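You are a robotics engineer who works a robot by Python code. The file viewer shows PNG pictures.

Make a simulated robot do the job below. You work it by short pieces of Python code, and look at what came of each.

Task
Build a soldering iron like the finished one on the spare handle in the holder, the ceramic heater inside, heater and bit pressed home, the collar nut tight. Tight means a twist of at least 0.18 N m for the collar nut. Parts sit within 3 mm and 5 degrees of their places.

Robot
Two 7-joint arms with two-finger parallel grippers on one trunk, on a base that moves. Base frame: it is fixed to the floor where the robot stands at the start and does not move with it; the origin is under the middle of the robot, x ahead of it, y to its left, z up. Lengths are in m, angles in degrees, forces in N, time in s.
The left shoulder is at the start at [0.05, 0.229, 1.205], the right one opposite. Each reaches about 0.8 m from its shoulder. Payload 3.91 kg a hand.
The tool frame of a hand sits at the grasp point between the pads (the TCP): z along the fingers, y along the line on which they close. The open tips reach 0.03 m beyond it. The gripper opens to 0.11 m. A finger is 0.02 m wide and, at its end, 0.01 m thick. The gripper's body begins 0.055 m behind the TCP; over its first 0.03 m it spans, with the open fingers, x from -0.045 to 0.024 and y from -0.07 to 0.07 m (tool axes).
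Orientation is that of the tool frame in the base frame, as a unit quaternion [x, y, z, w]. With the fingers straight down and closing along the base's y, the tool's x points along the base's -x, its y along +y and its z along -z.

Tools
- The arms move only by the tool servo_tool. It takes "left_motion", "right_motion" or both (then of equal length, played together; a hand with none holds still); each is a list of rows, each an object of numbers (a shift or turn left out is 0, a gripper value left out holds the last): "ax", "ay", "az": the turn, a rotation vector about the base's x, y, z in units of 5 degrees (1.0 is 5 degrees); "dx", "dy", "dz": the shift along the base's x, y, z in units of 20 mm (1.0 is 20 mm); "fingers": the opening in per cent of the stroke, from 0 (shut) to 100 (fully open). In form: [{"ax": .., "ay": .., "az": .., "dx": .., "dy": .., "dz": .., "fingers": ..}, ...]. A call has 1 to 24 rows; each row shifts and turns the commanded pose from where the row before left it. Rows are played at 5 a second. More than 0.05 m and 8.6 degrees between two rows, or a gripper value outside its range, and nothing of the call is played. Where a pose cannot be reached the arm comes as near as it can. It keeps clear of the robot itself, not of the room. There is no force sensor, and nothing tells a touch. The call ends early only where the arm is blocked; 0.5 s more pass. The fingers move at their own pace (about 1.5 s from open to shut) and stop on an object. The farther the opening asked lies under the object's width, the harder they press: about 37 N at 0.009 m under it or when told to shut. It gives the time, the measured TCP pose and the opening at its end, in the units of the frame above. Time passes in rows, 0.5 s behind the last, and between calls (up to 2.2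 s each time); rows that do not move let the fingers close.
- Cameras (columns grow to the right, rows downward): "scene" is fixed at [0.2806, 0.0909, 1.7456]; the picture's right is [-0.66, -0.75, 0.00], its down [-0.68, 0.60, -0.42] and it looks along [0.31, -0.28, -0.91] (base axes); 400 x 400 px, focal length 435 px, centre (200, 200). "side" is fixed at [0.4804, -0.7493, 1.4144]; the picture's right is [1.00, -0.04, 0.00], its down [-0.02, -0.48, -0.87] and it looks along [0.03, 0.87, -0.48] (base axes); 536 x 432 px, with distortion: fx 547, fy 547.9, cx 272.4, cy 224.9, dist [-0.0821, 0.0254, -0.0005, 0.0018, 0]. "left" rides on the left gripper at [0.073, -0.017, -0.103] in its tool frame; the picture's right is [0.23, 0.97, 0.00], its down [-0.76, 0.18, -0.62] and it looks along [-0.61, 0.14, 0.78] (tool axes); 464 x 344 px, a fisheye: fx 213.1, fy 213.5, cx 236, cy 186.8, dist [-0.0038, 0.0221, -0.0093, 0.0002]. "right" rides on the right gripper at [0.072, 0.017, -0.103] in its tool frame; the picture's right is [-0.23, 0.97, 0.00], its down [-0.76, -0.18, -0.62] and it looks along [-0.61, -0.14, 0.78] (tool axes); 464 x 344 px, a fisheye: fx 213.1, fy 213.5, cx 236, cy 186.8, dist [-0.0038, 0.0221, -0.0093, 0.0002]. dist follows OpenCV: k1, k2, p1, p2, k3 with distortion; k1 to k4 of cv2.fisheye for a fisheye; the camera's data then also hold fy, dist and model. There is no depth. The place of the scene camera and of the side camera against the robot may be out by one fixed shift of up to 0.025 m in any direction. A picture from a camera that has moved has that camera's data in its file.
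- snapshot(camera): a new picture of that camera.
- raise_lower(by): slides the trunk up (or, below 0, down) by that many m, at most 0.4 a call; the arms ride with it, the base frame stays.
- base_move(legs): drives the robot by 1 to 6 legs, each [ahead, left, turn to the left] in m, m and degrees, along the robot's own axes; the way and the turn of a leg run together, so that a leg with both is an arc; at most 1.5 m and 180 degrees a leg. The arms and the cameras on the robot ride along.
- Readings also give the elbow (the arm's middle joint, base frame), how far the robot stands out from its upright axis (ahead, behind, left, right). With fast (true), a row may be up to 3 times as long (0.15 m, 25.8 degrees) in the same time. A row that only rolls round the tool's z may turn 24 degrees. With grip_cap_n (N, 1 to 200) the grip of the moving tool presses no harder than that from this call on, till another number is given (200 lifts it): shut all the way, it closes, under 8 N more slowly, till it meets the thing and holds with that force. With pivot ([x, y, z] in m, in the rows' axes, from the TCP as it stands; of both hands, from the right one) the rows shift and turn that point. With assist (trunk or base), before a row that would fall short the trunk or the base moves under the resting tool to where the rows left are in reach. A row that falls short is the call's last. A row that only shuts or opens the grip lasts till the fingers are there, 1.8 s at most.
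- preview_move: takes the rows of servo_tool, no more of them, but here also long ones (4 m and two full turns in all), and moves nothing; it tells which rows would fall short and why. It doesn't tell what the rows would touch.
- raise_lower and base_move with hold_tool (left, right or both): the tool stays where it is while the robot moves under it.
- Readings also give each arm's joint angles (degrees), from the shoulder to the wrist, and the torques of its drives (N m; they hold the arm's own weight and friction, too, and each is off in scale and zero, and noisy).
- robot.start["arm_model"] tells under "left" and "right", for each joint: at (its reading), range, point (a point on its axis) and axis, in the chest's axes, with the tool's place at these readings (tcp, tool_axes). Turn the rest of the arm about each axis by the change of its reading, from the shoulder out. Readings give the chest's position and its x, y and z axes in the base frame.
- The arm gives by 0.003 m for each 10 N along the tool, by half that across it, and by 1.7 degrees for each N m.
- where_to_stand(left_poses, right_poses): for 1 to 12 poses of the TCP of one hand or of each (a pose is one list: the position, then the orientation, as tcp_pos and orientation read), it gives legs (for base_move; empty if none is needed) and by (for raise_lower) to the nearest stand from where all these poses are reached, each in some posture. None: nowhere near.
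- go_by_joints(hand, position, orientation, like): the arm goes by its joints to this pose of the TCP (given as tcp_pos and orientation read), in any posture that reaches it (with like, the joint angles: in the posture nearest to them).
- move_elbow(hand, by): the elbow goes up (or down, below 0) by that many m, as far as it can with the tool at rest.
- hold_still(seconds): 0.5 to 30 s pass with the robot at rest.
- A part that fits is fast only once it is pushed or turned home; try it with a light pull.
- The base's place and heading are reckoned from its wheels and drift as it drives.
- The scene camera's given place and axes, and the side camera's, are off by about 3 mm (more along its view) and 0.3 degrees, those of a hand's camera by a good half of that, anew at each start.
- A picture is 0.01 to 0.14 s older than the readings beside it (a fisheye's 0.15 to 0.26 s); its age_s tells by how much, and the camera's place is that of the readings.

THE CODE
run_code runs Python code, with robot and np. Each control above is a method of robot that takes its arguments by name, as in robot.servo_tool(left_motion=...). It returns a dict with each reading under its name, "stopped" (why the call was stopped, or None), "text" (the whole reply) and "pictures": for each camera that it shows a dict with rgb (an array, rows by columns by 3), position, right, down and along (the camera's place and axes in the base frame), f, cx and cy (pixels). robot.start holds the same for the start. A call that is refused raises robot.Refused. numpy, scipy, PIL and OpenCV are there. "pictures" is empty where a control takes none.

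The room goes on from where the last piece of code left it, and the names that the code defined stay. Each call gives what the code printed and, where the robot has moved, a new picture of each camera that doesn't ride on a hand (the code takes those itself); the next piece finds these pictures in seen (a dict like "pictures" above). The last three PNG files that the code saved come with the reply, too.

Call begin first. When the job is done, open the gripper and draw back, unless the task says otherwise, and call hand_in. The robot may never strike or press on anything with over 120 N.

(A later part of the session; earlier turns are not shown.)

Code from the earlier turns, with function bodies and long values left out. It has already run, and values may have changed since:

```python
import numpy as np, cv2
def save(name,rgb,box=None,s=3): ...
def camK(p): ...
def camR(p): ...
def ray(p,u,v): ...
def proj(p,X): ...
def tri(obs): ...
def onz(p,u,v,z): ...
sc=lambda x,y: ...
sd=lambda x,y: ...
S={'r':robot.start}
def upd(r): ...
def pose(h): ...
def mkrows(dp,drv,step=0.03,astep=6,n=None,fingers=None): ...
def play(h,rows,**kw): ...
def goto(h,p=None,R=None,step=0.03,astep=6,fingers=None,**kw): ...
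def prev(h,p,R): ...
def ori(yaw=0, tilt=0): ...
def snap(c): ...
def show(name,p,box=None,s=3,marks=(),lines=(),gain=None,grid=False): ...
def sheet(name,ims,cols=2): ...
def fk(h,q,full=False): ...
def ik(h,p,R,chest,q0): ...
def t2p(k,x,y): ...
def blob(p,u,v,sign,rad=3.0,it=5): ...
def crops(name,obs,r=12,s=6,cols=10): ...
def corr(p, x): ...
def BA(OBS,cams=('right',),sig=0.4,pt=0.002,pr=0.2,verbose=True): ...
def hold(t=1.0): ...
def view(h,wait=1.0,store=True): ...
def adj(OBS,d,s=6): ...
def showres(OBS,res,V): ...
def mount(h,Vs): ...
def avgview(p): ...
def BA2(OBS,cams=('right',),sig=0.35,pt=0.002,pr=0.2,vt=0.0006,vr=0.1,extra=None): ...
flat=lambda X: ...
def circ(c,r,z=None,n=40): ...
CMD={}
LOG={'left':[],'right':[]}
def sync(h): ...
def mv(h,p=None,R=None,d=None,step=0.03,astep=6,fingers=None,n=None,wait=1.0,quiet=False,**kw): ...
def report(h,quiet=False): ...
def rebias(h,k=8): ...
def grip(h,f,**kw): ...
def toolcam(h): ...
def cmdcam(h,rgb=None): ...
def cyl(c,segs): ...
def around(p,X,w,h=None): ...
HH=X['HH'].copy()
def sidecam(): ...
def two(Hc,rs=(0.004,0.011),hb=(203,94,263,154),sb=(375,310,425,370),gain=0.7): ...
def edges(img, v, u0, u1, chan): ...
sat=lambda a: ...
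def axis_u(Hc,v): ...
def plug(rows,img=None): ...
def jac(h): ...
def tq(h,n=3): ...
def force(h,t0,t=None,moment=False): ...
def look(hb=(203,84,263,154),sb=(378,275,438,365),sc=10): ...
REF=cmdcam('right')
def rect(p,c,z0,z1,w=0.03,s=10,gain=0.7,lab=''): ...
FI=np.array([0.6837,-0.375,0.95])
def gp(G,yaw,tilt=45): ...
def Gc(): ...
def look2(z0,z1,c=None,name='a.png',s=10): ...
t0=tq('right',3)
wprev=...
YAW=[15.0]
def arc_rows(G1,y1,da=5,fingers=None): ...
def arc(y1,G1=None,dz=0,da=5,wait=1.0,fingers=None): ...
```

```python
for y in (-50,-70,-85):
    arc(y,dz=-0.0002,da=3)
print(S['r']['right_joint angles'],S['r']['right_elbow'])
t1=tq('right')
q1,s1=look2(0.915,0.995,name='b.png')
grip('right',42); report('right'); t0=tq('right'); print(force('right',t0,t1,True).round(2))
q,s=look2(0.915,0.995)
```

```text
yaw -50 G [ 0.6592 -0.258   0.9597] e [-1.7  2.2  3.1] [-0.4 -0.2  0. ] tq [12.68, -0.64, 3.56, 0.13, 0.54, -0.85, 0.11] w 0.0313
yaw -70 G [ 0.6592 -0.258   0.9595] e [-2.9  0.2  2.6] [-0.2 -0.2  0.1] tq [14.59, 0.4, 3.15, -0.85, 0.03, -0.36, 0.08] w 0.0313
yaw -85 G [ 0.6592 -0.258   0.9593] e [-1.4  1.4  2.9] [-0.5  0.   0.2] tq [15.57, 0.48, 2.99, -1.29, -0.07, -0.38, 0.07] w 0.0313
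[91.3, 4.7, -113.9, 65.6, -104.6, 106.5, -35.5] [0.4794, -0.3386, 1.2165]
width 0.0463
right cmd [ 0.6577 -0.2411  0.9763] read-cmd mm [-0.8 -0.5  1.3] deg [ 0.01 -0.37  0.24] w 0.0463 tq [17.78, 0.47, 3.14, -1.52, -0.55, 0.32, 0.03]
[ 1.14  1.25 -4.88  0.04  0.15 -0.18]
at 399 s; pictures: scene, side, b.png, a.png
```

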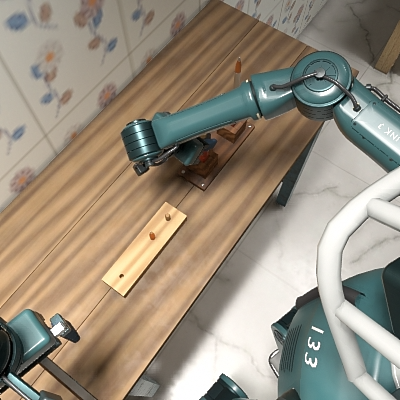

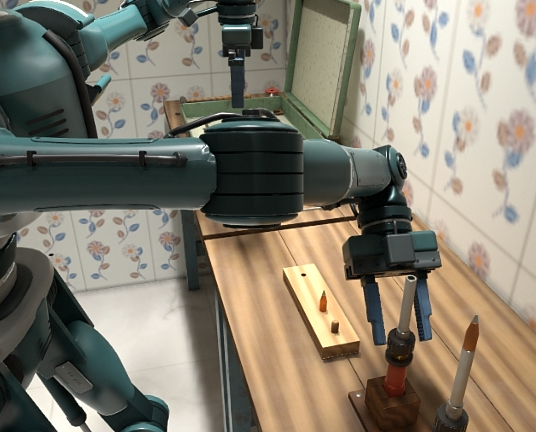

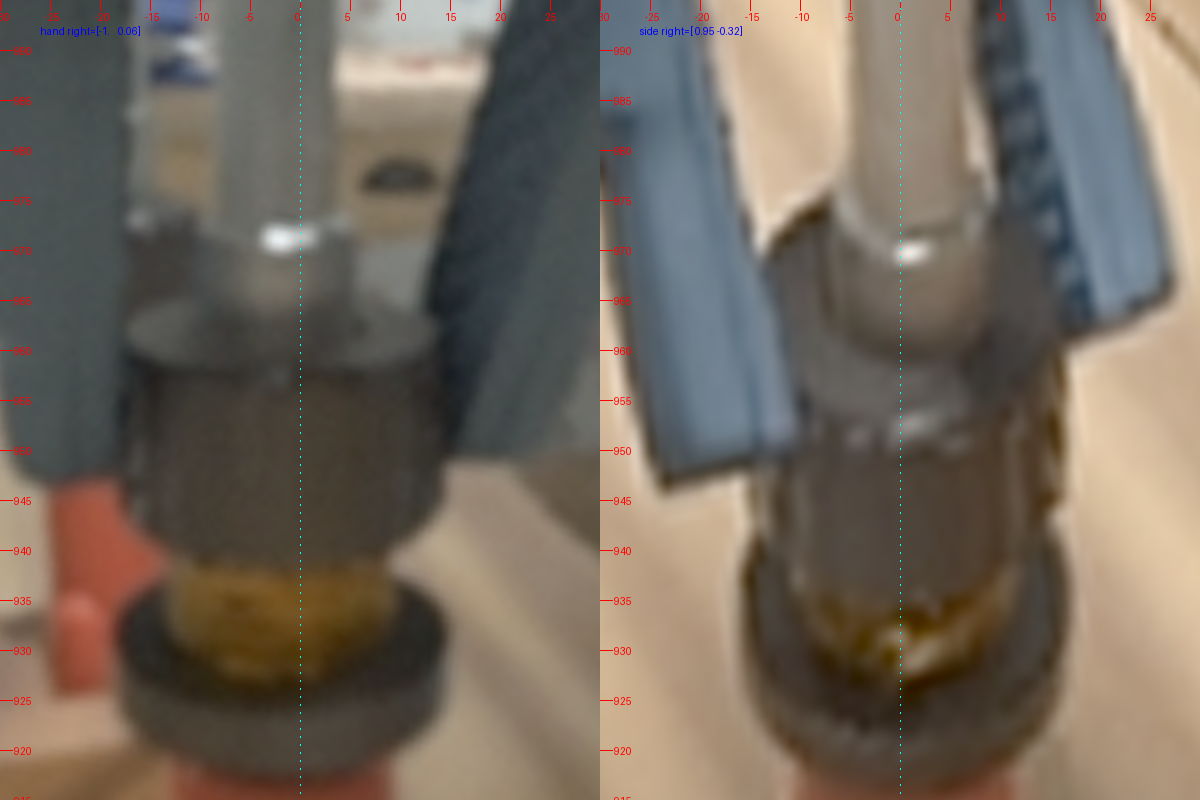

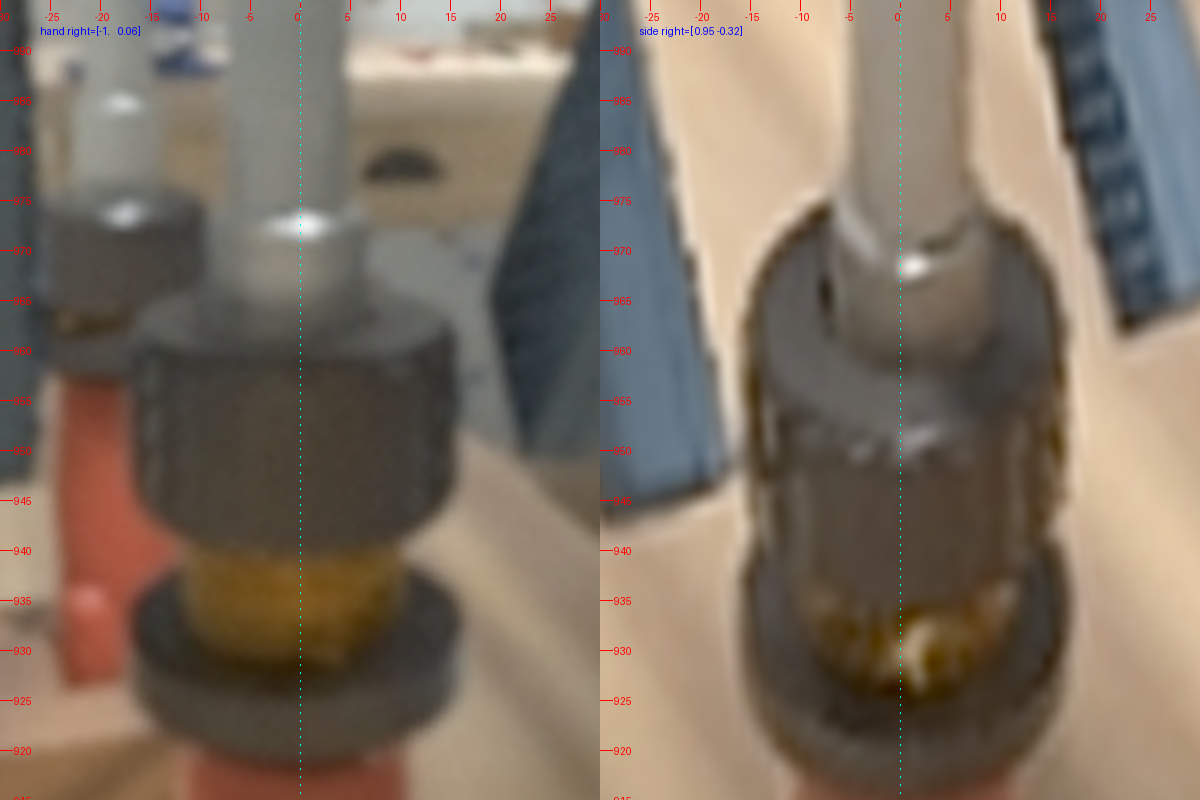

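```python
def band(q,c=None):
    c=HH if c is None else c
    d=c[:2]-np.array(q['position'])[:2]; d/=np.linalg.norm(d); rt=np.array([d[1],-d[0],0]); dd=np.r_[d,0]
    z=np.arange(0.925,0.960,0.0001); prof=[]
    for a in np.linspace(-0.005,0.003,9):
        Pts=np.array(c)*[1,1,0]+a*rt-0.0098*dd+np.outer(z,[0,0,1]); uv=proj(q,Pts).astype(np.float32)
        I=cv2.remap(q['rgb'].astype(np.float32),uv[None,:,0],uv[None,:,1],cv2.INTER_CUBIC)[0]; prof.append((I[:,0]+I[:,1]-2*I[:,2])/(I.sum(1)+20))
    pr=np.mean(prof,0); m=(z>0.930)&(z<0.948); k=np.where(m)[0][np.argmax(pr[m])]
    base=np.median(pr[z>0.952]); th=(pr[k]+base)/2
    i=k
    while i>0 and pr[i]>th: i-=1
    j=k
    while j<len(z)-1 and pr[j]>th: j+=1
    return round(z[i]*1000,1),round(z[j]*1000,1),round((z[j]-z[i])*1000,1)
print(band(q1),band(q),'reference',band(REF,FI))
GX=np.array([0.6592,-0.2580]); TOT=[100]
def stroke(gz,dz,y0=20,y1=-85,press=0.0008,lim=0.13,seg=35):
    arc(y0,[GX[0],GX[1],gz],da=6,wait=0.5); tb=tq('right',2); q=cmdcam('right'); print('  band at start',band(q))
    grip('right',0,grip_cap_n=25)
    arc(y0,dz=-press,wait=0)
    ys=np.linspace(y0,y1,int(round((y0-y1)/seg))+1)[1:]; ok=True
    for y in ys:
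        yp=YAW[0]; arc(float(y),dz=-dz/len(ys),da=4,wait=0.5); TOT[0]+=yp-y
        if S['r']['right_joint torques'][6]-0.045>lim: ok=False; print('TORQUE UP'); break
    if ok:
        t1=tq('right',2); grip('right',42); t0=tq('right',2); print('  load',force('right',t0,t1).round(2),'j7',round(t1[6]-t0[6],3))
    q=cmdcam('right'); print('  total',TOT[0],'band at end',band(q)); return ok
stroke(0.9600,0.0005); stroke(0.9595,0.0005)
q,s=look2(0.915,0.995)
```

```text
(np.float64(931.0), np.float64(942.3), np.float64(11.3)) (np.float64(932.3), np.float64(943.4), np.float64(11.1)) reference (np.float64(935.5), np.float64(938.7), np.float64(3.2))
yaw 20 G [ 0.6592 -0.258   0.96  ] e [-0.8  0.6  2.6] [ 0.5 -0.1  0. ] tq [13.71, -0.46, 4.25, -0.44, -0.63, -0.35, 0.08] w 0.0463
  band at start (np.float64(934.1), np.float64(943.2), np.float64(9.1))
width 0.0309
yaw 20 G [ 0.6592 -0.258   0.9592] e [-1.   0.   2.5] [ 0.2 -0.1 -0.1] tq [11.68, -0.19, 3.01, -0.6, -0.02, -0.18, 0.0] w 0.0309
yaw -15.0 G [ 0.6592 -0.258   0.959 ] e [-1.4  0.2  2.3] [-0.1 -0.5 -0.2] tq [13.23, -0.36, 3.75, -0.22, -0.32, -0.51, 0.06] w 0.0309
yaw -50.0 G [ 0.6592 -0.258   0.9589] e [-0.9  1.3  2.3] [-0.2 -0.   0.1] tq [14.3, 0.0, 3.65, -0.32, -0.2, -0.31, 0.05] w 0.0309
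yaw -85.0 G [ 0.6592 -0.258   0.9587] e [-1.   0.7  3.2] [-0.5 -0.1 -0.1] tq [15.43, 0.23, 2.8, -1.16, 0.08, -0.3, 0.02] w 0.0308
width 0.0465
  load [-0.15  0.83 -4.63  0.1   0.13 -0.09] j7 -0.02
  total 205.0 band at end (np.float64(932.4), np.float64(943.2), np.float64(10.8))
yaw 20 G [ 0.6592 -0.258   0.9595] e [-0.4  0.9  1.2] [-0.1  0.1 -0.2] tq [13.01, -0.11, 4.17, -0.68, -0.65, -0.39, 0.08] w 0.0465
  band at start (np.float64(934.3), np.float64(942.7), np.float64(8.4))
width 0.031
yaw 20 G [ 0.6592 -0.258   0.9587] e [-0.6 -0.4  3.3] [ 0.2 -0.2 -0.1] tq [10.74, -0.33, 2.69, -0.55, 0.23, -0.13, 0.01] w 0.031
yaw -15.0 G [ 0.6592 -0.258   0.9585] e [-2.  -0.6  3.5] [-0.1 -0.6 -0. ] tq [11.76, -0.32, 3.27, 0.19, 0.35, -0.42, 0.07] w 0.031
yaw -50.0 G [ 0.6592 -0.258   0.9584] e [-1.7 -0.8  3.9] [ 0.1 -0.2  0. ] tq [14.17, 0.0, 3.66, -0.17, 0.02, -0.2, 0.05] w 0.031
yaw -85.0 G [ 0.6592 -0.258   0.9582] e [-2.1  1.3  2.5] [-0.6 -0.4 -0.3] tq [15.09, 0.13, 2.94, -0.89, 0.47, -0.32, 0.03] w 0.031
width 0.0461
  load [-1.18  1.2  -5.01  0.25  0.22 -0.19] j7 -0.015
  total 310.0 band at end (np.float64(933.3), np.float64(943.5), np.float64(10.2))
at 437 s; pictures: scene, side, a.png
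```

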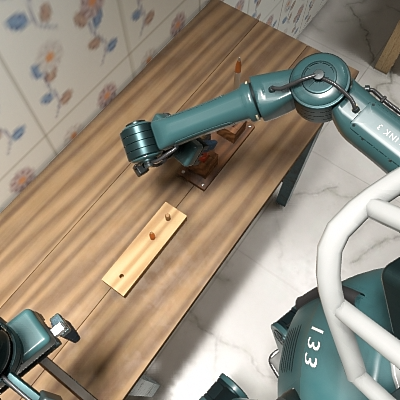

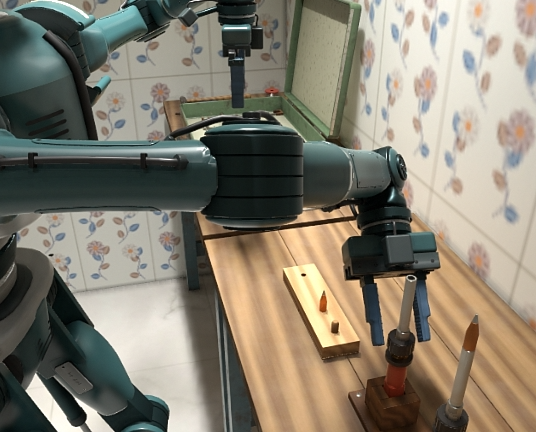

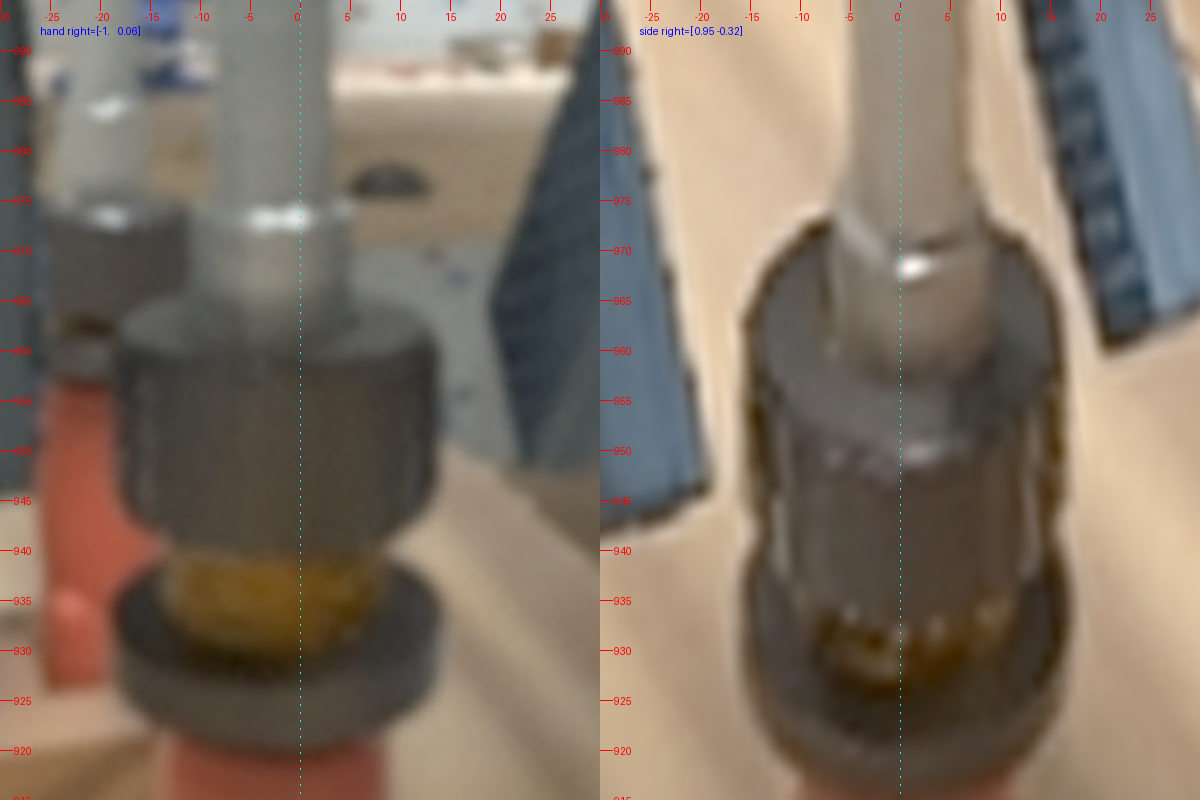

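```python
gz=0.9590
for k in range(4):
    ok=stroke(gz,0.0006,press=0.0003,lim=0.09); gz-=0.0006
    if not ok: break
q,s=look2(0.915,0.995)
```

```text
yaw 20 G [ 0.6592 -0.258   0.959 ] e [-2.3 -0.6  1.8] [ 0.  -0.1 -0.4] tq [13.25, -0.4, 4.27, -0.5, -0.65, -0.35, 0.08] w 0.0461
  band at start (np.float64(935.8), np.float64(944.0), np.float64(8.2))
width 0.0305
yaw 20 G [ 0.6592 -0.258   0.9587] e [-1.   1.1  1.3] [ 0.  -0.  -0.2] tq [13.65, -0.48, 4.26, -0.41, -0.63, -0.41, 0.04] w 0.0305
yaw -15.0 G [ 0.6592 -0.258   0.9585] e [-2.5  0.6  1. ] [ 0.2 -0.4 -0.4] tq [14.81, 0.75, 4.04, -0.55, -1.12, 0.12, 0.01] w 0.0305
yaw -50.0 G [ 0.6592 -0.258   0.9583] e [-2.   0.9  1.9] [-0.  -0.3 -0. ] tq [16.09, 0.43, 3.96, -0.47, -0.65, 0.07, 0.02] w 0.0305
yaw -85.0 G [ 0.6592 -0.258   0.9581] e [-2.3 -0.5  1.4] [ 0.1 -0.5 -0.2] tq [17.31, 1.35, 2.87, -1.32, -0.14, 0.65, -0.01] w 0.0305
width 0.0464
  load [-1.85 -1.16  0.08  0.05  0.11 -0.04] j7 -0.05
  total 415.0 band at end (np.float64(932.9), np.float64(942.3), np.float64(9.4))
yaw 20 G [ 0.6592 -0.258   0.9584] e [-0.9  0.4  1. ] [ 0.4 -0.3 -0.2] tq [13.9, -0.44, 4.19, -0.41, -0.64, -0.35, 0.07] w 0.0464
  band at start (np.float64(934.8), np.float64(942.2), np.float64(7.4))
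width 0.0311
yaw 20 G [ 0.6592 -0.258   0.9581] e [-1.1  0.6  1.4] [ 0.2 -0.4 -0.4] tq [11.35, -0.63, 3.86, 0.21, -0.29, -0.52, 0.09] w 0.0311
yaw -15.0 G [ 0.6592 -0.258   0.9579] e [-1.2  0.4  2.5] [-0.  -0.4 -0.4] tq [12.24, 0.36, 3.05, -0.04, 0.2, -0.11, 0.03] w 0.0311
yaw -50.0 G [ 0.6592 -0.258   0.9577] e [-1.1 -0.   1.7] [ 0.2 -0.5 -0. ] tq [15.52, 1.0, 3.65, -0.41, -0.16, 0.32, -0.03] w 0.0311
yaw -85.0 G [ 0.6592 -0.258   0.9575] e [-1.   0.3  2. ] [-0.2 -0.1 -0.5] tq [16.1, 0.1, 2.88, -1.17, -0.03, -0.11, 0.08] w 0.0311
width 0.0465
  load [-0.05  1.03 -3.47  0.05  0.11 -0.13] j7 0.015
  total 520.0 band at end (np.float64(932.3), np.float64(941.4), np.float64(9.1))
yaw 20 G [ 0.6592 -0.258   0.9578] e [-2.  -0.2  2.7] [ 0.3 -0.3 -0.3] tq [13.05, -0.31, 4.1, -0.4, -0.64, -0.37, 0.07] w 0.0465
  band at start (np.float64(934.7), np.float64(941.7), np.float64(7.0))
width 0.0303
yaw 20 G [ 0.6592 -0.258   0.9575] e [-2.3  0.2  2.9] [ 0.2 -0.3 -0.4] tq [12.58, -0.6, 4.52, 0.02, -0.6, -0.43, 0.11] w 0.0303
yaw -15.0 G [ 0.6592 -0.258   0.9573] e [-2.5  1.1  2.1] [-0.1 -0.5 -0.5] tq [12.16, 0.17, 3.45, 0.41, 0.26, -0.47, 0.09] w 0.0303
yaw -50.0 G [ 0.6592 -0.258   0.9571] e [-3.1  0.5  2. ] [-0.1 -0.3 -0.1] tq [16.15, 0.65, 3.93, -0.5, -0.72, 0.09, 0.05] w 0.0303
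yaw -85.0 G [ 0.6592 -0.258   0.9569] e [-1.3  0.6  2.7] [-0.2 -0.1 -0.4] tq [15.2, 0.19, 2.86, -1.11, 0.39, -0.15, -0.01] w 0.0303
width 0.0464
  load [-1.14  0.57 -4.5   0.21  0.26 -0.15] j7 -0.065
  total 625.0 band at end (np.float64(931.8), np.float64(940.2), np.float64(8.4))
yaw 20 G [ 0.6592 -0.258   0.9572] e [-2.4  0.   2. ] [ 0.4 -0.3 -0.4] tq [13.68, 0.37, 4.14, -0.49, -0.63, -0.36, 0.04] w 0.0464
  band at start (np.float64(935.5), np.float64(941.4), np.float64(5.9))
width 0.0312
yaw 20 G [ 0.6592 -0.258   0.9569] e [-2.5  0.6  2. ] [ 0.  -0.1 -0.4] tq [11.76, -0.19, 3.92, -0.57, -0.54, -0.44, 0.06] w 0.0312
yaw -15.0 G [ 0.6592 -0.258   0.9567] e [-2.4  0.8  2.5] [ 0.1 -0.1 -0.4] tq [14.84, 0.6, 4.1, -0.31, -0.85, -0.12, 0.02] w 0.0312
yaw -50.0 G [ 0.6592 -0.258   0.9565] e [-2.2  1.1  2.9] [-0.3 -0.5 -0.4] tq [15.9, 0.17, 3.97, 0.0, -0.26, -0.13, 0.06] w 0.0312
yaw -85.0 G [ 0.6592 -0.258   0.9563] e [-2.4 -0.1  2.4] [-0.1 -0.3 -0.5] tq [15.68, 0.35, 2.81, -1.17, 0.25, -0.02, 0.03] w 0.0312
width 0.046
  load [-0.88  0.46 -3.62  0.19  0.22 -0.19] j7 -0.015
  total 730.0 band at end (np.float64(933.2), np.float64(940.8), np.float64(7.6))
at 512 s; pictures: scene, side, a.png
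```

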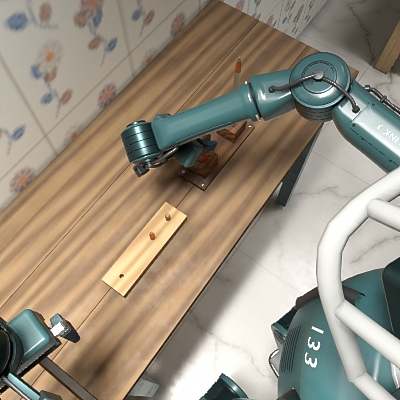

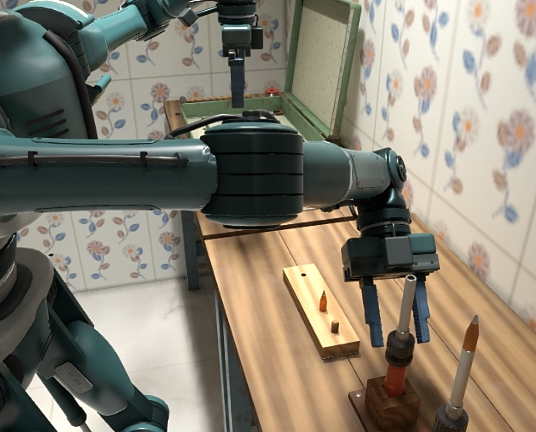

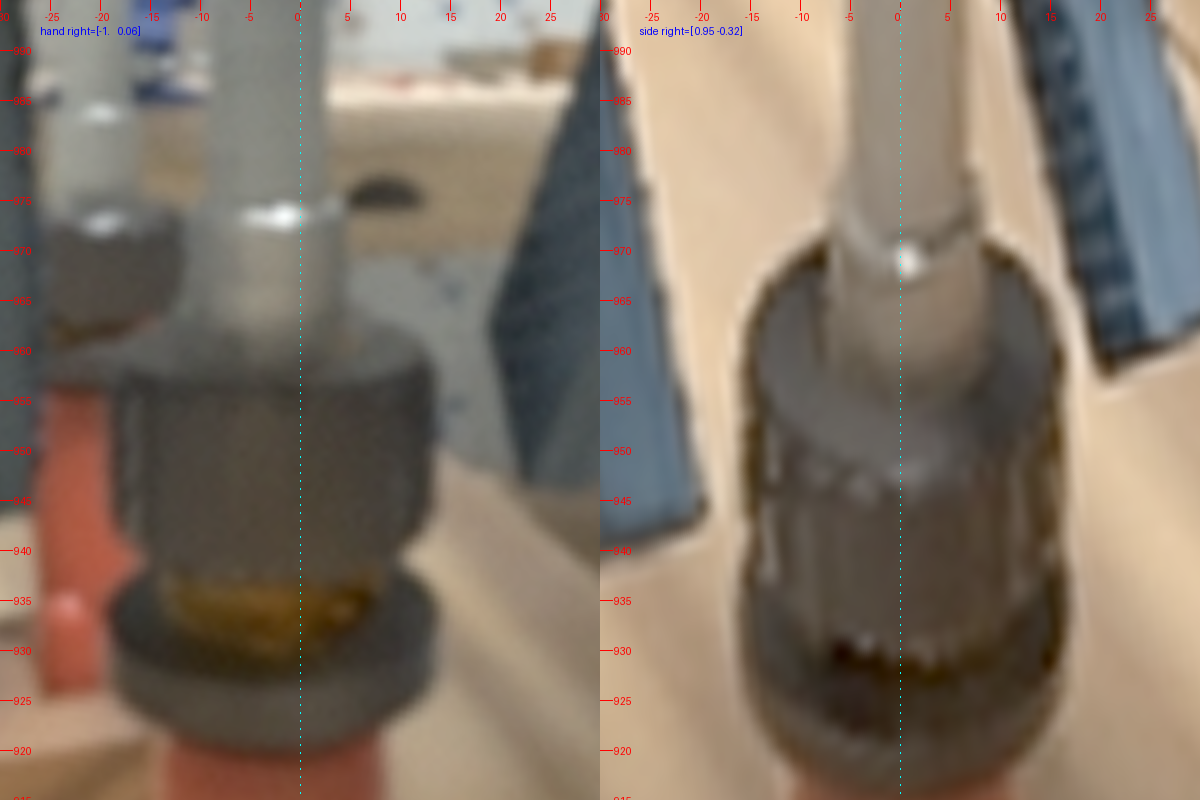

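```python
CAP=[14]
def stroke(gz,dz,y0=20,y1=-85,press=0.0003,lim=0.13,seg=35):
    arc(y0,[GX[0],GX[1],gz],da=6,wait=0.5); tb=tq('right',2); q=cmdcam('right'); print('  band at start',band(q))
    grip('right',0,grip_cap_n=CAP[0])
    arc(y0,dz=-press,wait=0)
    ys=np.linspace(y0,y1,int(round((y0-y1)/seg))+1)[1:]; ok=True
    for y in ys:
        yp=YAW[0]; arc(float(y),dz=-dz/len(ys),da=4,wait=0.5); TOT[0]+=yp-y
        if S['r']['right_joint torques'][6]-0.045>lim: ok=False; print('TORQUE UP'); break
    if ok:
        t1=tq('right',2); grip('right',42); t0=tq('right',2); print('  load',force('right',t0,t1).round(2),'j7',round(t1[6]-t0[6],3))
    q=cmdcam('right'); print('  total',TOT[0],'band at end',band(q)); return ok
GX=np.array([0.6595,-0.2581])
for k in range(4):
    ok=stroke(gz,0.0006,press=0.0002,lim=0.10); gz-=0.0006
    if not ok: break
q,s=look2(0.915,0.995)
```

```text
yaw 20 G [ 0.6595 -0.2581  0.9566] e [-1.2  0.1  3.3] [-0.  -0.3 -0.6] tq [13.49, -0.14, 4.12, -0.29, -0.63, -0.3, 0.07] w 0.046
  band at start (np.float64(934.7), np.float64(940.3), np.float64(5.6))
width 0.0306
yaw 20 G [ 0.6595 -0.2581  0.9564] e [-1.1 -0.1  3.4] [ 0.1 -0.3 -0.6] tq [11.55, 0.29, 3.67, -0.26, -0.45, -0.21, 0.07] w 0.0306
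yaw -15.0 G [ 0.6595 -0.2581  0.9562] e [-2.1 -0.5  2.1] [ 0.1 -0.2 -0.3] tq [14.59, 0.28, 3.89, -0.39, -0.6, 0.12, 0.03] w 0.0306
yaw -50.0 G [ 0.6595 -0.2581  0.956 ] e [-3.6  1.   2.1] [-0.2 -0.4 -0.8] tq [15.53, 0.1, 3.86, -0.11, -0.1, 0.02, 0.04] w 0.0306
yaw -85.0 G [ 0.6595 -0.2581  0.9558] e [-2.8 -0.1  4.1] [-0.1 -0.1 -0.6] tq [17.14, 0.67, 3.2, -0.99, 0.04, 0.28, 0.01] w 0.0306
width 0.0466
  load [-1.5   0.2  -0.61  0.19  0.16 -0.09] j7 -0.04
  total 835.0 band at end (np.float64(931.9), np.float64(939.0), np.float64(7.1))
yaw 20 G [ 0.6595 -0.2581  0.956 ] e [-2.2  0.8  3. ] [ 0.3 -0.2 -0.3] tq [12.85, -0.52, 4.29, -0.51, -0.63, -0.32, 0.09] w 0.0466
  band at start (np.float64(934.2), np.float64(939.5), np.float64(5.3))
width 0.0318
yaw 20 G [ 0.6595 -0.2581  0.9558] e [-2.1  0.8  3. ] [ 0.1 -0.5 -0.4] tq [11.47, -0.61, 3.85, 0.01, -0.36, -0.41, 0.11] w 0.0318
yaw -15.0 G [ 0.6595 -0.2581  0.9556] e [-2.4 -0.2  2.2] [-0.1 -0.4 -0.6] tq [14.76, 0.66, 3.96, -0.34, -0.88, -0.08, 0.04] w 0.0318
yaw -50.0 G [ 0.6595 -0.2581  0.9554] e [-2.3  1.6  4.1] [-0.1 -0.1 -0.6] tq [16.06, 0.38, 3.86, -0.53, -0.52, 0.21, 0.01] w 0.0318
yaw -85.0 G [ 0.6595 -0.2581  0.9552] e [-3.1 -0.1  3.4] [-0.1 -0.2 -0.4] tq [17.25, 0.42, 3.22, -1.44, -0.3, 0.31, 0.04] w 0.0318
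width 0.0468
  load [-0.64  0.2  -0.38  0.08  0.08 -0.06] j7 -0.015
  total 940.0 band at end (np.float64(931.7), np.float64(937.8), np.float64(6.1))
yaw 20 G [ 0.6595 -0.2581  0.9554] e [-2.5  1.6  4.5] [ 0.3 -0.4 -0.7] tq [13.73, -0.19, 4.37, -0.35, -0.65, -0.31, 0.07] w 0.0468
  band at start (np.float64(933.3), np.float64(937.4), np.float64(4.1))
width 0.0306
yaw 20 G [ 0.6595 -0.2581  0.9552] e [-2.2  2.1  4.8] [ 0.1 -0.2 -0.8] tq [12.4, -0.12, 3.36, -0.49, -0.16, -0.16, -0.01] w 0.0306
yaw -15.0 G [ 0.6595 -0.2581  0.955 ] e [-2.4  0.9  3.9] [ 0.1 -0.3 -0.7] tq [11.57, 0.72, 2.8, 0.0, 0.5, -0.08, 0.04] w 0.0306
yaw -50.0 G [ 0.6595 -0.2581  0.9548] e [-4.4  0.9  5. ] [-0.1 -0.7 -0.7] tq [13.9, 0.81, 3.31, -0.26, 0.16, 0.23, 0.03] w 0.0306
yaw -85.0 G [ 0.6595 -0.2581  0.9546] e [-3.6  0.8  3.7] [-0.2 -0.4 -0.7] tq [17.22, 0.64, 3.0, -1.25, -0.03, 0.44, -0.03] w 0.0306
width 0.0467
  load [-1.39 -0.33 -0.2   0.13  0.17 -0.07] j7 -0.065
  total 1045.0 band at end (np.float64(929.5), np.float64(936.2), np.float64(6.7))
yaw 20 G [ 0.6595 -0.2581  0.9548] e [-2.6 -0.5  3.8] [ 0.3 -0.1 -0.7] tq [13.09, -0.35, 4.18, -0.44, -0.64, -0.32, 0.09] w 0.0467
  band at start (np.float64(933.6), np.float64(937.2), np.float64(3.6))
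width 0.0316
yaw 20 G [ 0.6595 -0.2581  0.9546] e [-2.7 -0.5  3.9] [ 0.2 -0.  -0.9] tq [13.16, 0.1, 4.23, -0.57, -0.64, -0.39, 0.03] w 0.0316
yaw -15.0 G [ 0.6595 -0.2581  0.9544] e [-3.1  0.9  4.5] [ 0.1 -0.3 -0.6] tq [14.6, 0.6, 4.18, -0.34, -0.92, -0.08, 0.04] w 0.0316
yaw -50.0 G [ 0.6595 -0.2581  0.9542] e [-1.5  1.3  3.1] [ 0.  -0.1 -0.6] tq [16.54, 1.21, 3.85, -0.96, -1.0, 0.42, 0.01] w 0.0319
yaw -85.0 G [ 0.6595 -0.2581  0.954 ] e [-2.9 -0.1  4.5] [-0.2 -0.  -1. ] tq [17.8, 0.71, 3.11, -1.47, -0.53, 0.32, 0.06] w 0.0315
width 0.0465
  load [-0.26  0.26  0.01 -0.03 -0.04  0.01] j7 0.02
  total 1150.0 band at end (np.float64(928.8), np.float64(934.6), np.float64(5.8))
at 590 s; pictures: scene, side, a.png
```

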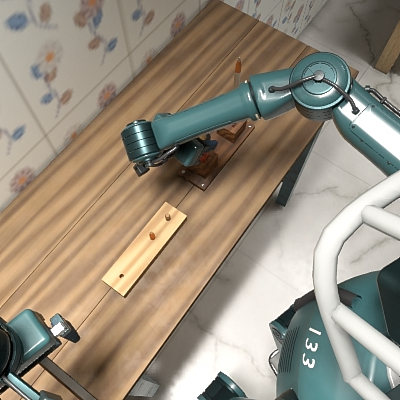

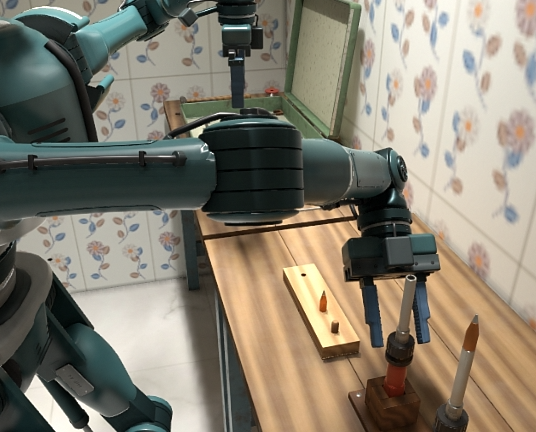

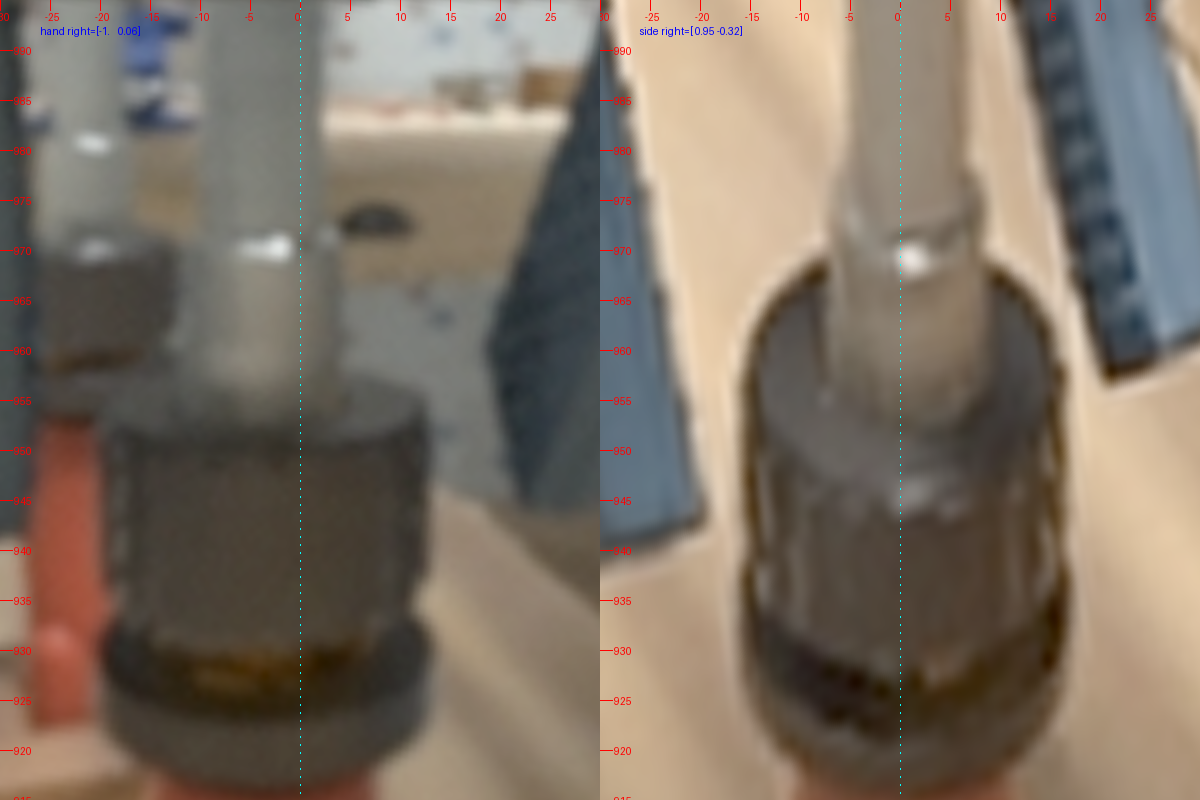

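```python
def resync():
    LOG['right']=[]
    for d in ([0,0,0.001],[0,0,0.001],[0,0,-0.001],[0,0,-0.001]): mv('right',d=d,quiet=True,wait=0.6)
    rebias('right'); YAW[0]=float(np.degrees(np.arctan2(*CMD['right'][1].apply([0,0,1])[[1,0]])))
resync(); print(Gc(),YAW)
GX=np.array([0.658,-0.258]); gz=0.9548
for k in range(2):
    ok=stroke(gz,0.0006,press=0.0004,lim=0.10,seg=15); gz-=0.0006
    if not ok: break
q,s=look2(0.915,0.995)
```

```text
bias [-2.97 -0.93  4.08 -0.19  0.11 -1.1 ] std [0.55 0.66 0.48 0.   0.   0.  ]
[ 0.6562 -0.2591  0.9581] [-86.23186119473674]
yaw 20 G [ 0.658  -0.258   0.9548] e [ 0.7  0.4 -2. ] [0.2 0.2 0.4] tq [13.77, 0.05, 4.23, -0.46, -0.61, -0.39, 0.05] w 0.0465
  band at start (np.float64(936.8), np.float64(940.0), np.float64(3.2))
width 0.0308
yaw 20 G [ 0.658  -0.258   0.9544] e [ 0.8  0.3 -1.5] [0.2 0.2 0.4] tq [13.33, -0.08, 4.19, -0.55, -0.62, -0.41, 0.05] w 0.0308
yaw 5.0 G [ 0.658  -0.258   0.9543] e [-0.2  0.5  0.1] [ 0.  -0.1  0.3] tq [14.15, 0.26, 4.41, -0.41, -1.0, -0.4, 0.07] w 0.0308
yaw -10.0 G [ 0.658  -0.258   0.9542] e [ 0.8  0.4 -0.9] [-0.2 -0.2  0.6] tq [14.14, 0.12, 4.21, 0.3, -0.64, -0.51, 0.08] w 0.0308
yaw -25.0 G [ 0.658  -0.258   0.9541] e [-1.5  0.8  0.1] [-0.1 -0.3  0.2] tq [13.64, 0.2, 3.79, -0.15, -0.53, -0.55, 0.15] w 0.0308
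TORQUE UP
  total 1195.0 band at end (np.float64(935.7), np.float64(939.8), np.float64(4.1))
at 609 s; pictures: scene, side, a.png
```

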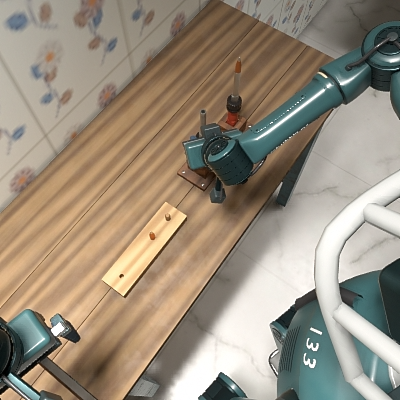

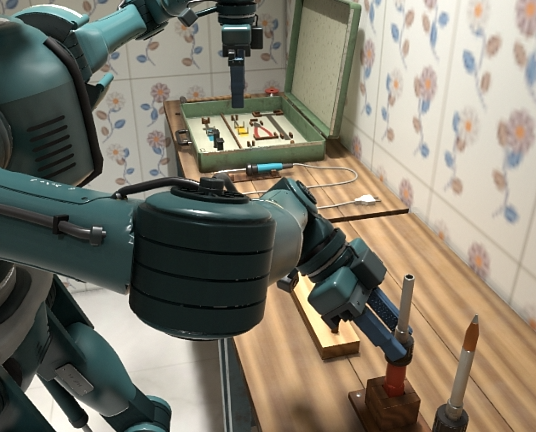

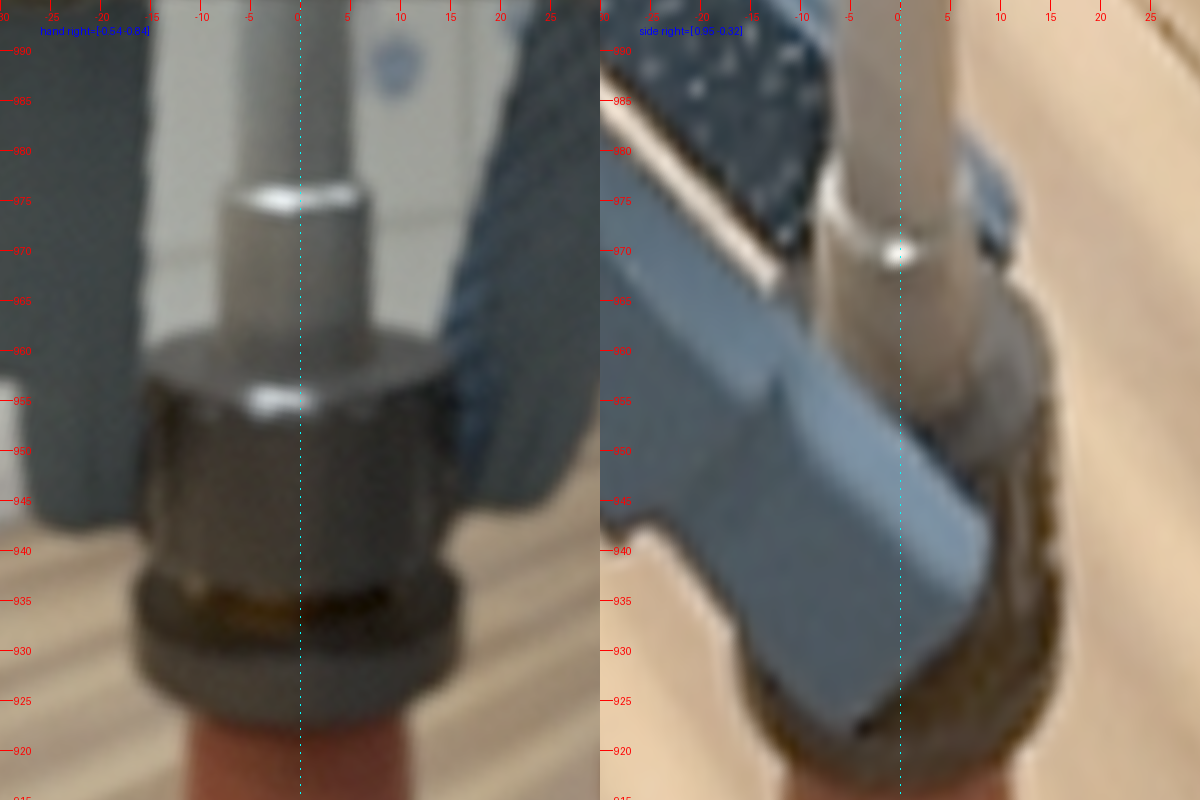

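```python
arc(-25,Gc()+[0.001,0.0002,0]); print(tq('right').round(2))
for y in range(-35,-86,-10):
    yp=YAW[0]; arc(float(y),dz=-0.00005,da=2.5,wait=0.5); TOT[0]+=yp-y
    if tq('right',2)[6]-0.045>0.14: print('UP'); break
q,s=look2(0.915,0.995)
```

```text
yaw -25 G [ 0.659  -0.2578  0.9541] e [-0.4  1.3 -0.6] [-0.1  0.   0.5] tq [15.0, -0.09, 4.59, -0.41, -1.21, -0.56, 0.17] w 0.0308
[14.97 -0.15  4.54 -0.46 -1.19 -0.57  0.16]
yaw -35.0 G [ 0.659  -0.2578  0.9541] e [-2.3  0.3 -0.8] [0.2 0.4 0.1] tq [15.67, 0.28, 4.43, -0.85, -1.49, -0.49, 0.18] w 0.0308
yaw -45.0 G [ 0.659  -0.2578  0.954 ] e [0.4 0.1 0.6] [-0.1  0.1  0. ] tq [16.23, -0.31, 4.54, -0.54, -1.23, -0.5, 0.16] w 0.0308
yaw -55.0 G [ 0.659  -0.2578  0.954 ] e [-0.9  1.7 -0.9] [-0.1  0.1  0.3] tq [17.25, 0.31, 4.38, -0.4, -1.08, -0.34, 0.12] w 0.0308
yaw -65.0 G [ 0.659  -0.2578  0.9539] e [-1.1  2.5 -1. ] [-0.   0.2  0.1] tq [17.93, 0.69, 4.11, -1.26, -1.38, 0.17, 0.1] w 0.0308
yaw -75.0 G [ 0.659  -0.2578  0.9539] e [-0.6  0.5 -0.2] [0.1 0.1 0.3] tq [18.17, 0.77, 3.75, -1.69, -1.07, 0.26, 0.06] w 0.0308
yaw -85.0 G [ 0.659  -0.2578  0.9538] e [ 0.6  0.9 -0.9] [ 0.3 -0.   0.4] tq [18.76, 1.19, 3.08, -1.99, -1.16, 0.15, 0.11] w 0.0308
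at 625 s; pictures: scene, side, a.png
```

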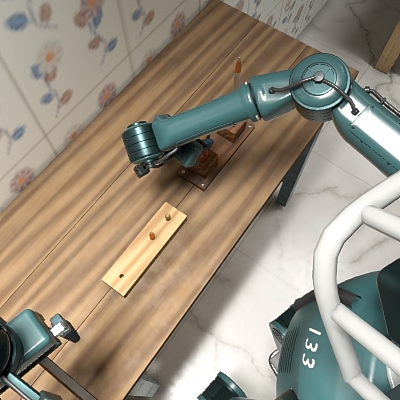

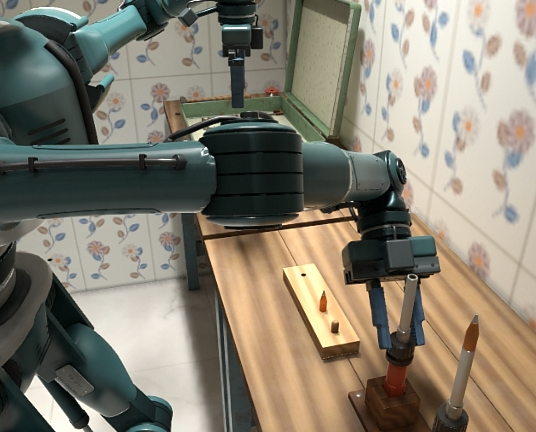

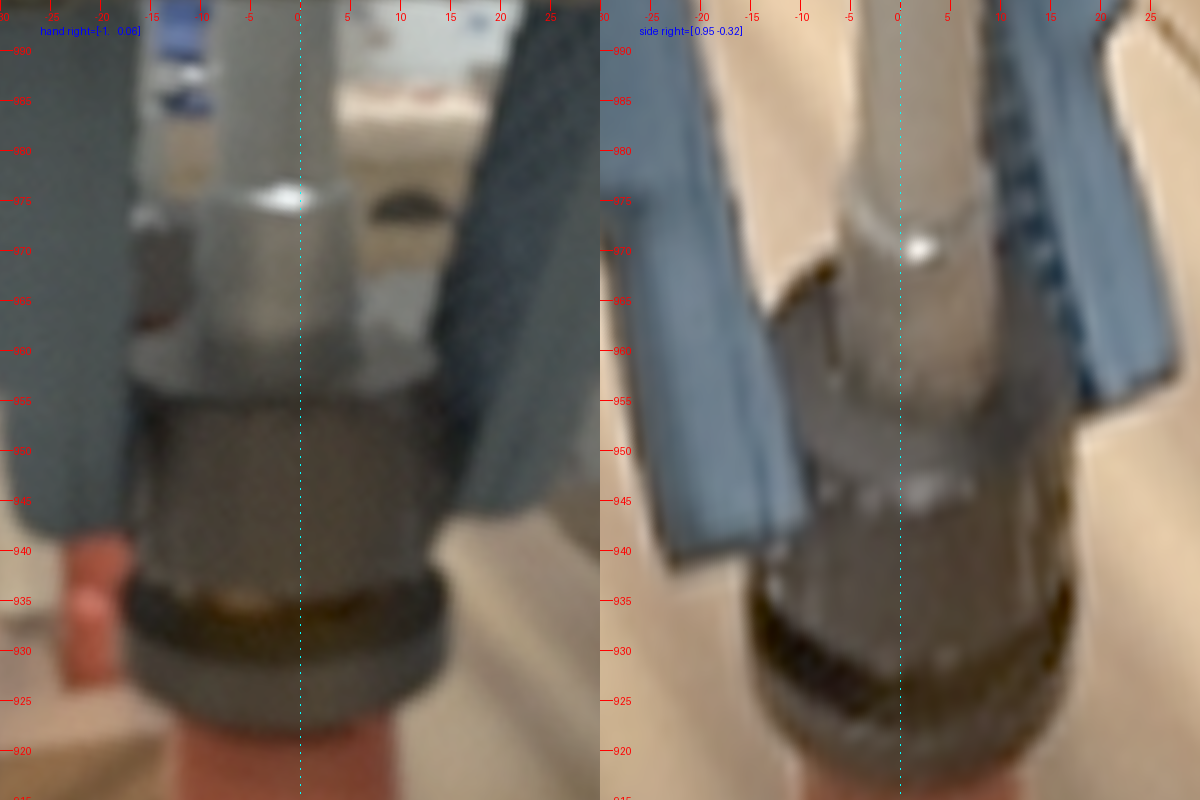

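```python
grip('right',42)
BASE={}
GX=np.array([0.6585,-0.2582]); gz=0.9540
arc(20,[GX[0],GX[1],gz],da=6,wait=0.5)
for y in range(20,-86,-15):
    if y!=20: arc(float(y),da=4,wait=0.5)
    BASE[y]=tq('right',3)
def base(y):
    ks=sorted(BASE); return np.array([np.interp(y,ks,[BASE[k][i] for k in ks]) for i in range(7)])
def fine(gz,lim=0.17,cap=14,y0=20,y1=-85,st=15):
    arc(y0,[GX[0],GX[1],gz],da=6,wait=0.5); grip('right',0,grip_cap_n=cap)
    for y in np.arange(y0-st,y1-1,-st):
        arc(float(y),dz=-0.002*st/360,da=3,wait=0.5); TOT[0]+=st
        d=tq('right',2)-base(y); print('      d567',d[4:].round(2),'F',force('right',base(y),base(y)+d)[:3].round(1))
        if d[6]>lim: print('TORQUE UP',TOT); return False
    grip('right',42); return True
ok=fine(gz)
q,s=look2(0.915,0.995)
```

```text
width 0.0457
yaw 20 G [ 0.6585 -0.2582  0.954 ] e [-1.3  2.2 -1.5] [ 0.3 -0.1  0.2] tq [13.36, -0.39, 4.26, -0.41, -0.62, -0.33, 0.08] w 0.0457
yaw 5.0 G [ 0.6585 -0.2582  0.954 ] e [0.7 3.1 1.1] [0.  0.  0.3] tq [13.83, 0.41, 4.15, -0.46, -0.83, -0.23, 0.03] w 0.0457
yaw -10.0 G [ 0.6585 -0.2582  0.954 ] e [ 0.   2.7 -0.6] [0.2 0.1 0.3] tq [14.45, 0.24, 4.12, -0.53, -0.89, -0.1, 0.03] w 0.0457
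yaw -25.0 G [ 0.6585 -0.2582  0.954 ] e [ 0.6  2.6 -0.2] [ 0.2  0.  -0. ] tq [15.23, 0.84, 3.96, -0.27, -0.94, -0.03, 0.03] w 0.0457
yaw -40.0 G [ 0.6585 -0.2582  0.954 ] e [-0.6  1.2 -0.2] [ 0.4 -0.   0.3] tq [15.71, 0.9, 4.09, -0.5, -0.86, 0.11, 0.03] w 0.0457
yaw -55.0 G [ 0.6585 -0.2582  0.954 ] e [-0.6  2.5 -1.3] [ 0.3 -0.1  0.4] tq [16.82, 0.88, 3.92, -0.57, -0.73, 0.19, 0.05] w 0.0457
yaw -70.0 G [ 0.6585 -0.2582  0.954 ] e [-1.7  1.  -0.4] [-0.1 -0.2  0.4] tq [17.59, 0.98, 3.57, -0.95, -0.67, 0.26, 0.04] w 0.0457
yaw -85.0 G [ 0.6585 -0.2582  0.954 ] e [0.3 1.2 1.1] [ 0.1 -0.3  0.2] tq [17.44, 0.89, 3.29, -1.4, -0.57, 0.32, 0.03] w 0.0457
yaw 20 G [ 0.6585 -0.2582  0.954 ] e [-0.1  0.2  1.3] [0.1 0.  0.1] tq [13.2, -0.16, 4.31, -0.47, -0.61, -0.34, 0.07] w 0.0457
width 0.0316
yaw 5.0 G [ 0.6585 -0.2582  0.9539] e [ 0.4  0.3 -0.7] [-0.1  0.   0.3] tq [13.5, -0.43, 4.3, 0.15, -0.6, -0.57, 0.11] w 0.0316
      d567 [ 0.27 -0.35  0.08] F [-0.3  1.8 -0.4]
yaw -10.0 G [ 0.6585 -0.2582  0.9538] e [-0.3  1.6  1.1] [-0.1  0.   0. ] tq [12.72, -0.31, 3.8, -0.09, -0.24, -0.69, 0.11] w 0.0316
      d567 [ 0.64 -0.6   0.07] F [ 0.8  2.4 -2.8]
yaw -25.0 G [ 0.6585 -0.2582  0.9537] e [-2.1  0.6 -0.3] [0.  0.1 0.3] tq [15.08, 0.75, 4.16, -0.53, -0.8, -0.12, 0.05] w 0.0316
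      d567 [ 0.07 -0.09  0.02] F [ 0.5  0.3 -0.2]
yaw -40.0 G [ 0.6585 -0.2582  0.9537] e [-0.2 -0.1  1.5] [-0.  -0.1  0.2] tq [14.12, 0.46, 3.51, -0.46, -0.35, -0.19, 0.06] w 0.0316
      d567 [ 0.5  -0.32  0.02] F [ 0.1  0.9 -2.7]
yaw -55.0 G [ 0.6585 -0.2582  0.9536] e [-1.2  0.4  0.9] [-0.1  0.   0.2] tq [16.74, 0.43, 4.19, -0.64, -0.86, -0.2, 0.11] w 0.0316
      d567 [-0.15 -0.37  0.06] F [ 1.3  0.9 -0.5]
yaw -70.0 G [ 0.6585 -0.2582  0.9535] e [-1.2  1.7  0.2] [ 0.1 -0.4  0. ] tq [14.79, 0.11, 3.43, -0.87, 0.07, -0.37, 0.04] w 0.0316
      d567 [ 0.69 -0.65 -0.  ] F [ 0.6  1.7 -4.6]
yaw -85.0 G [ 0.6585 -0.2582  0.9534] e [-0.1  2.1  0.9] [-0.1 -0.1  0.2] tq [17.51, 0.39, 3.14, -1.86, -0.57, 0.44, 0.07] w 0.0316
      d567 [0.01 0.02 0.02] F [ 0.1  0.  -0. ]
width 0.0466
at 676 s; pictures: scene, side, a.png
```

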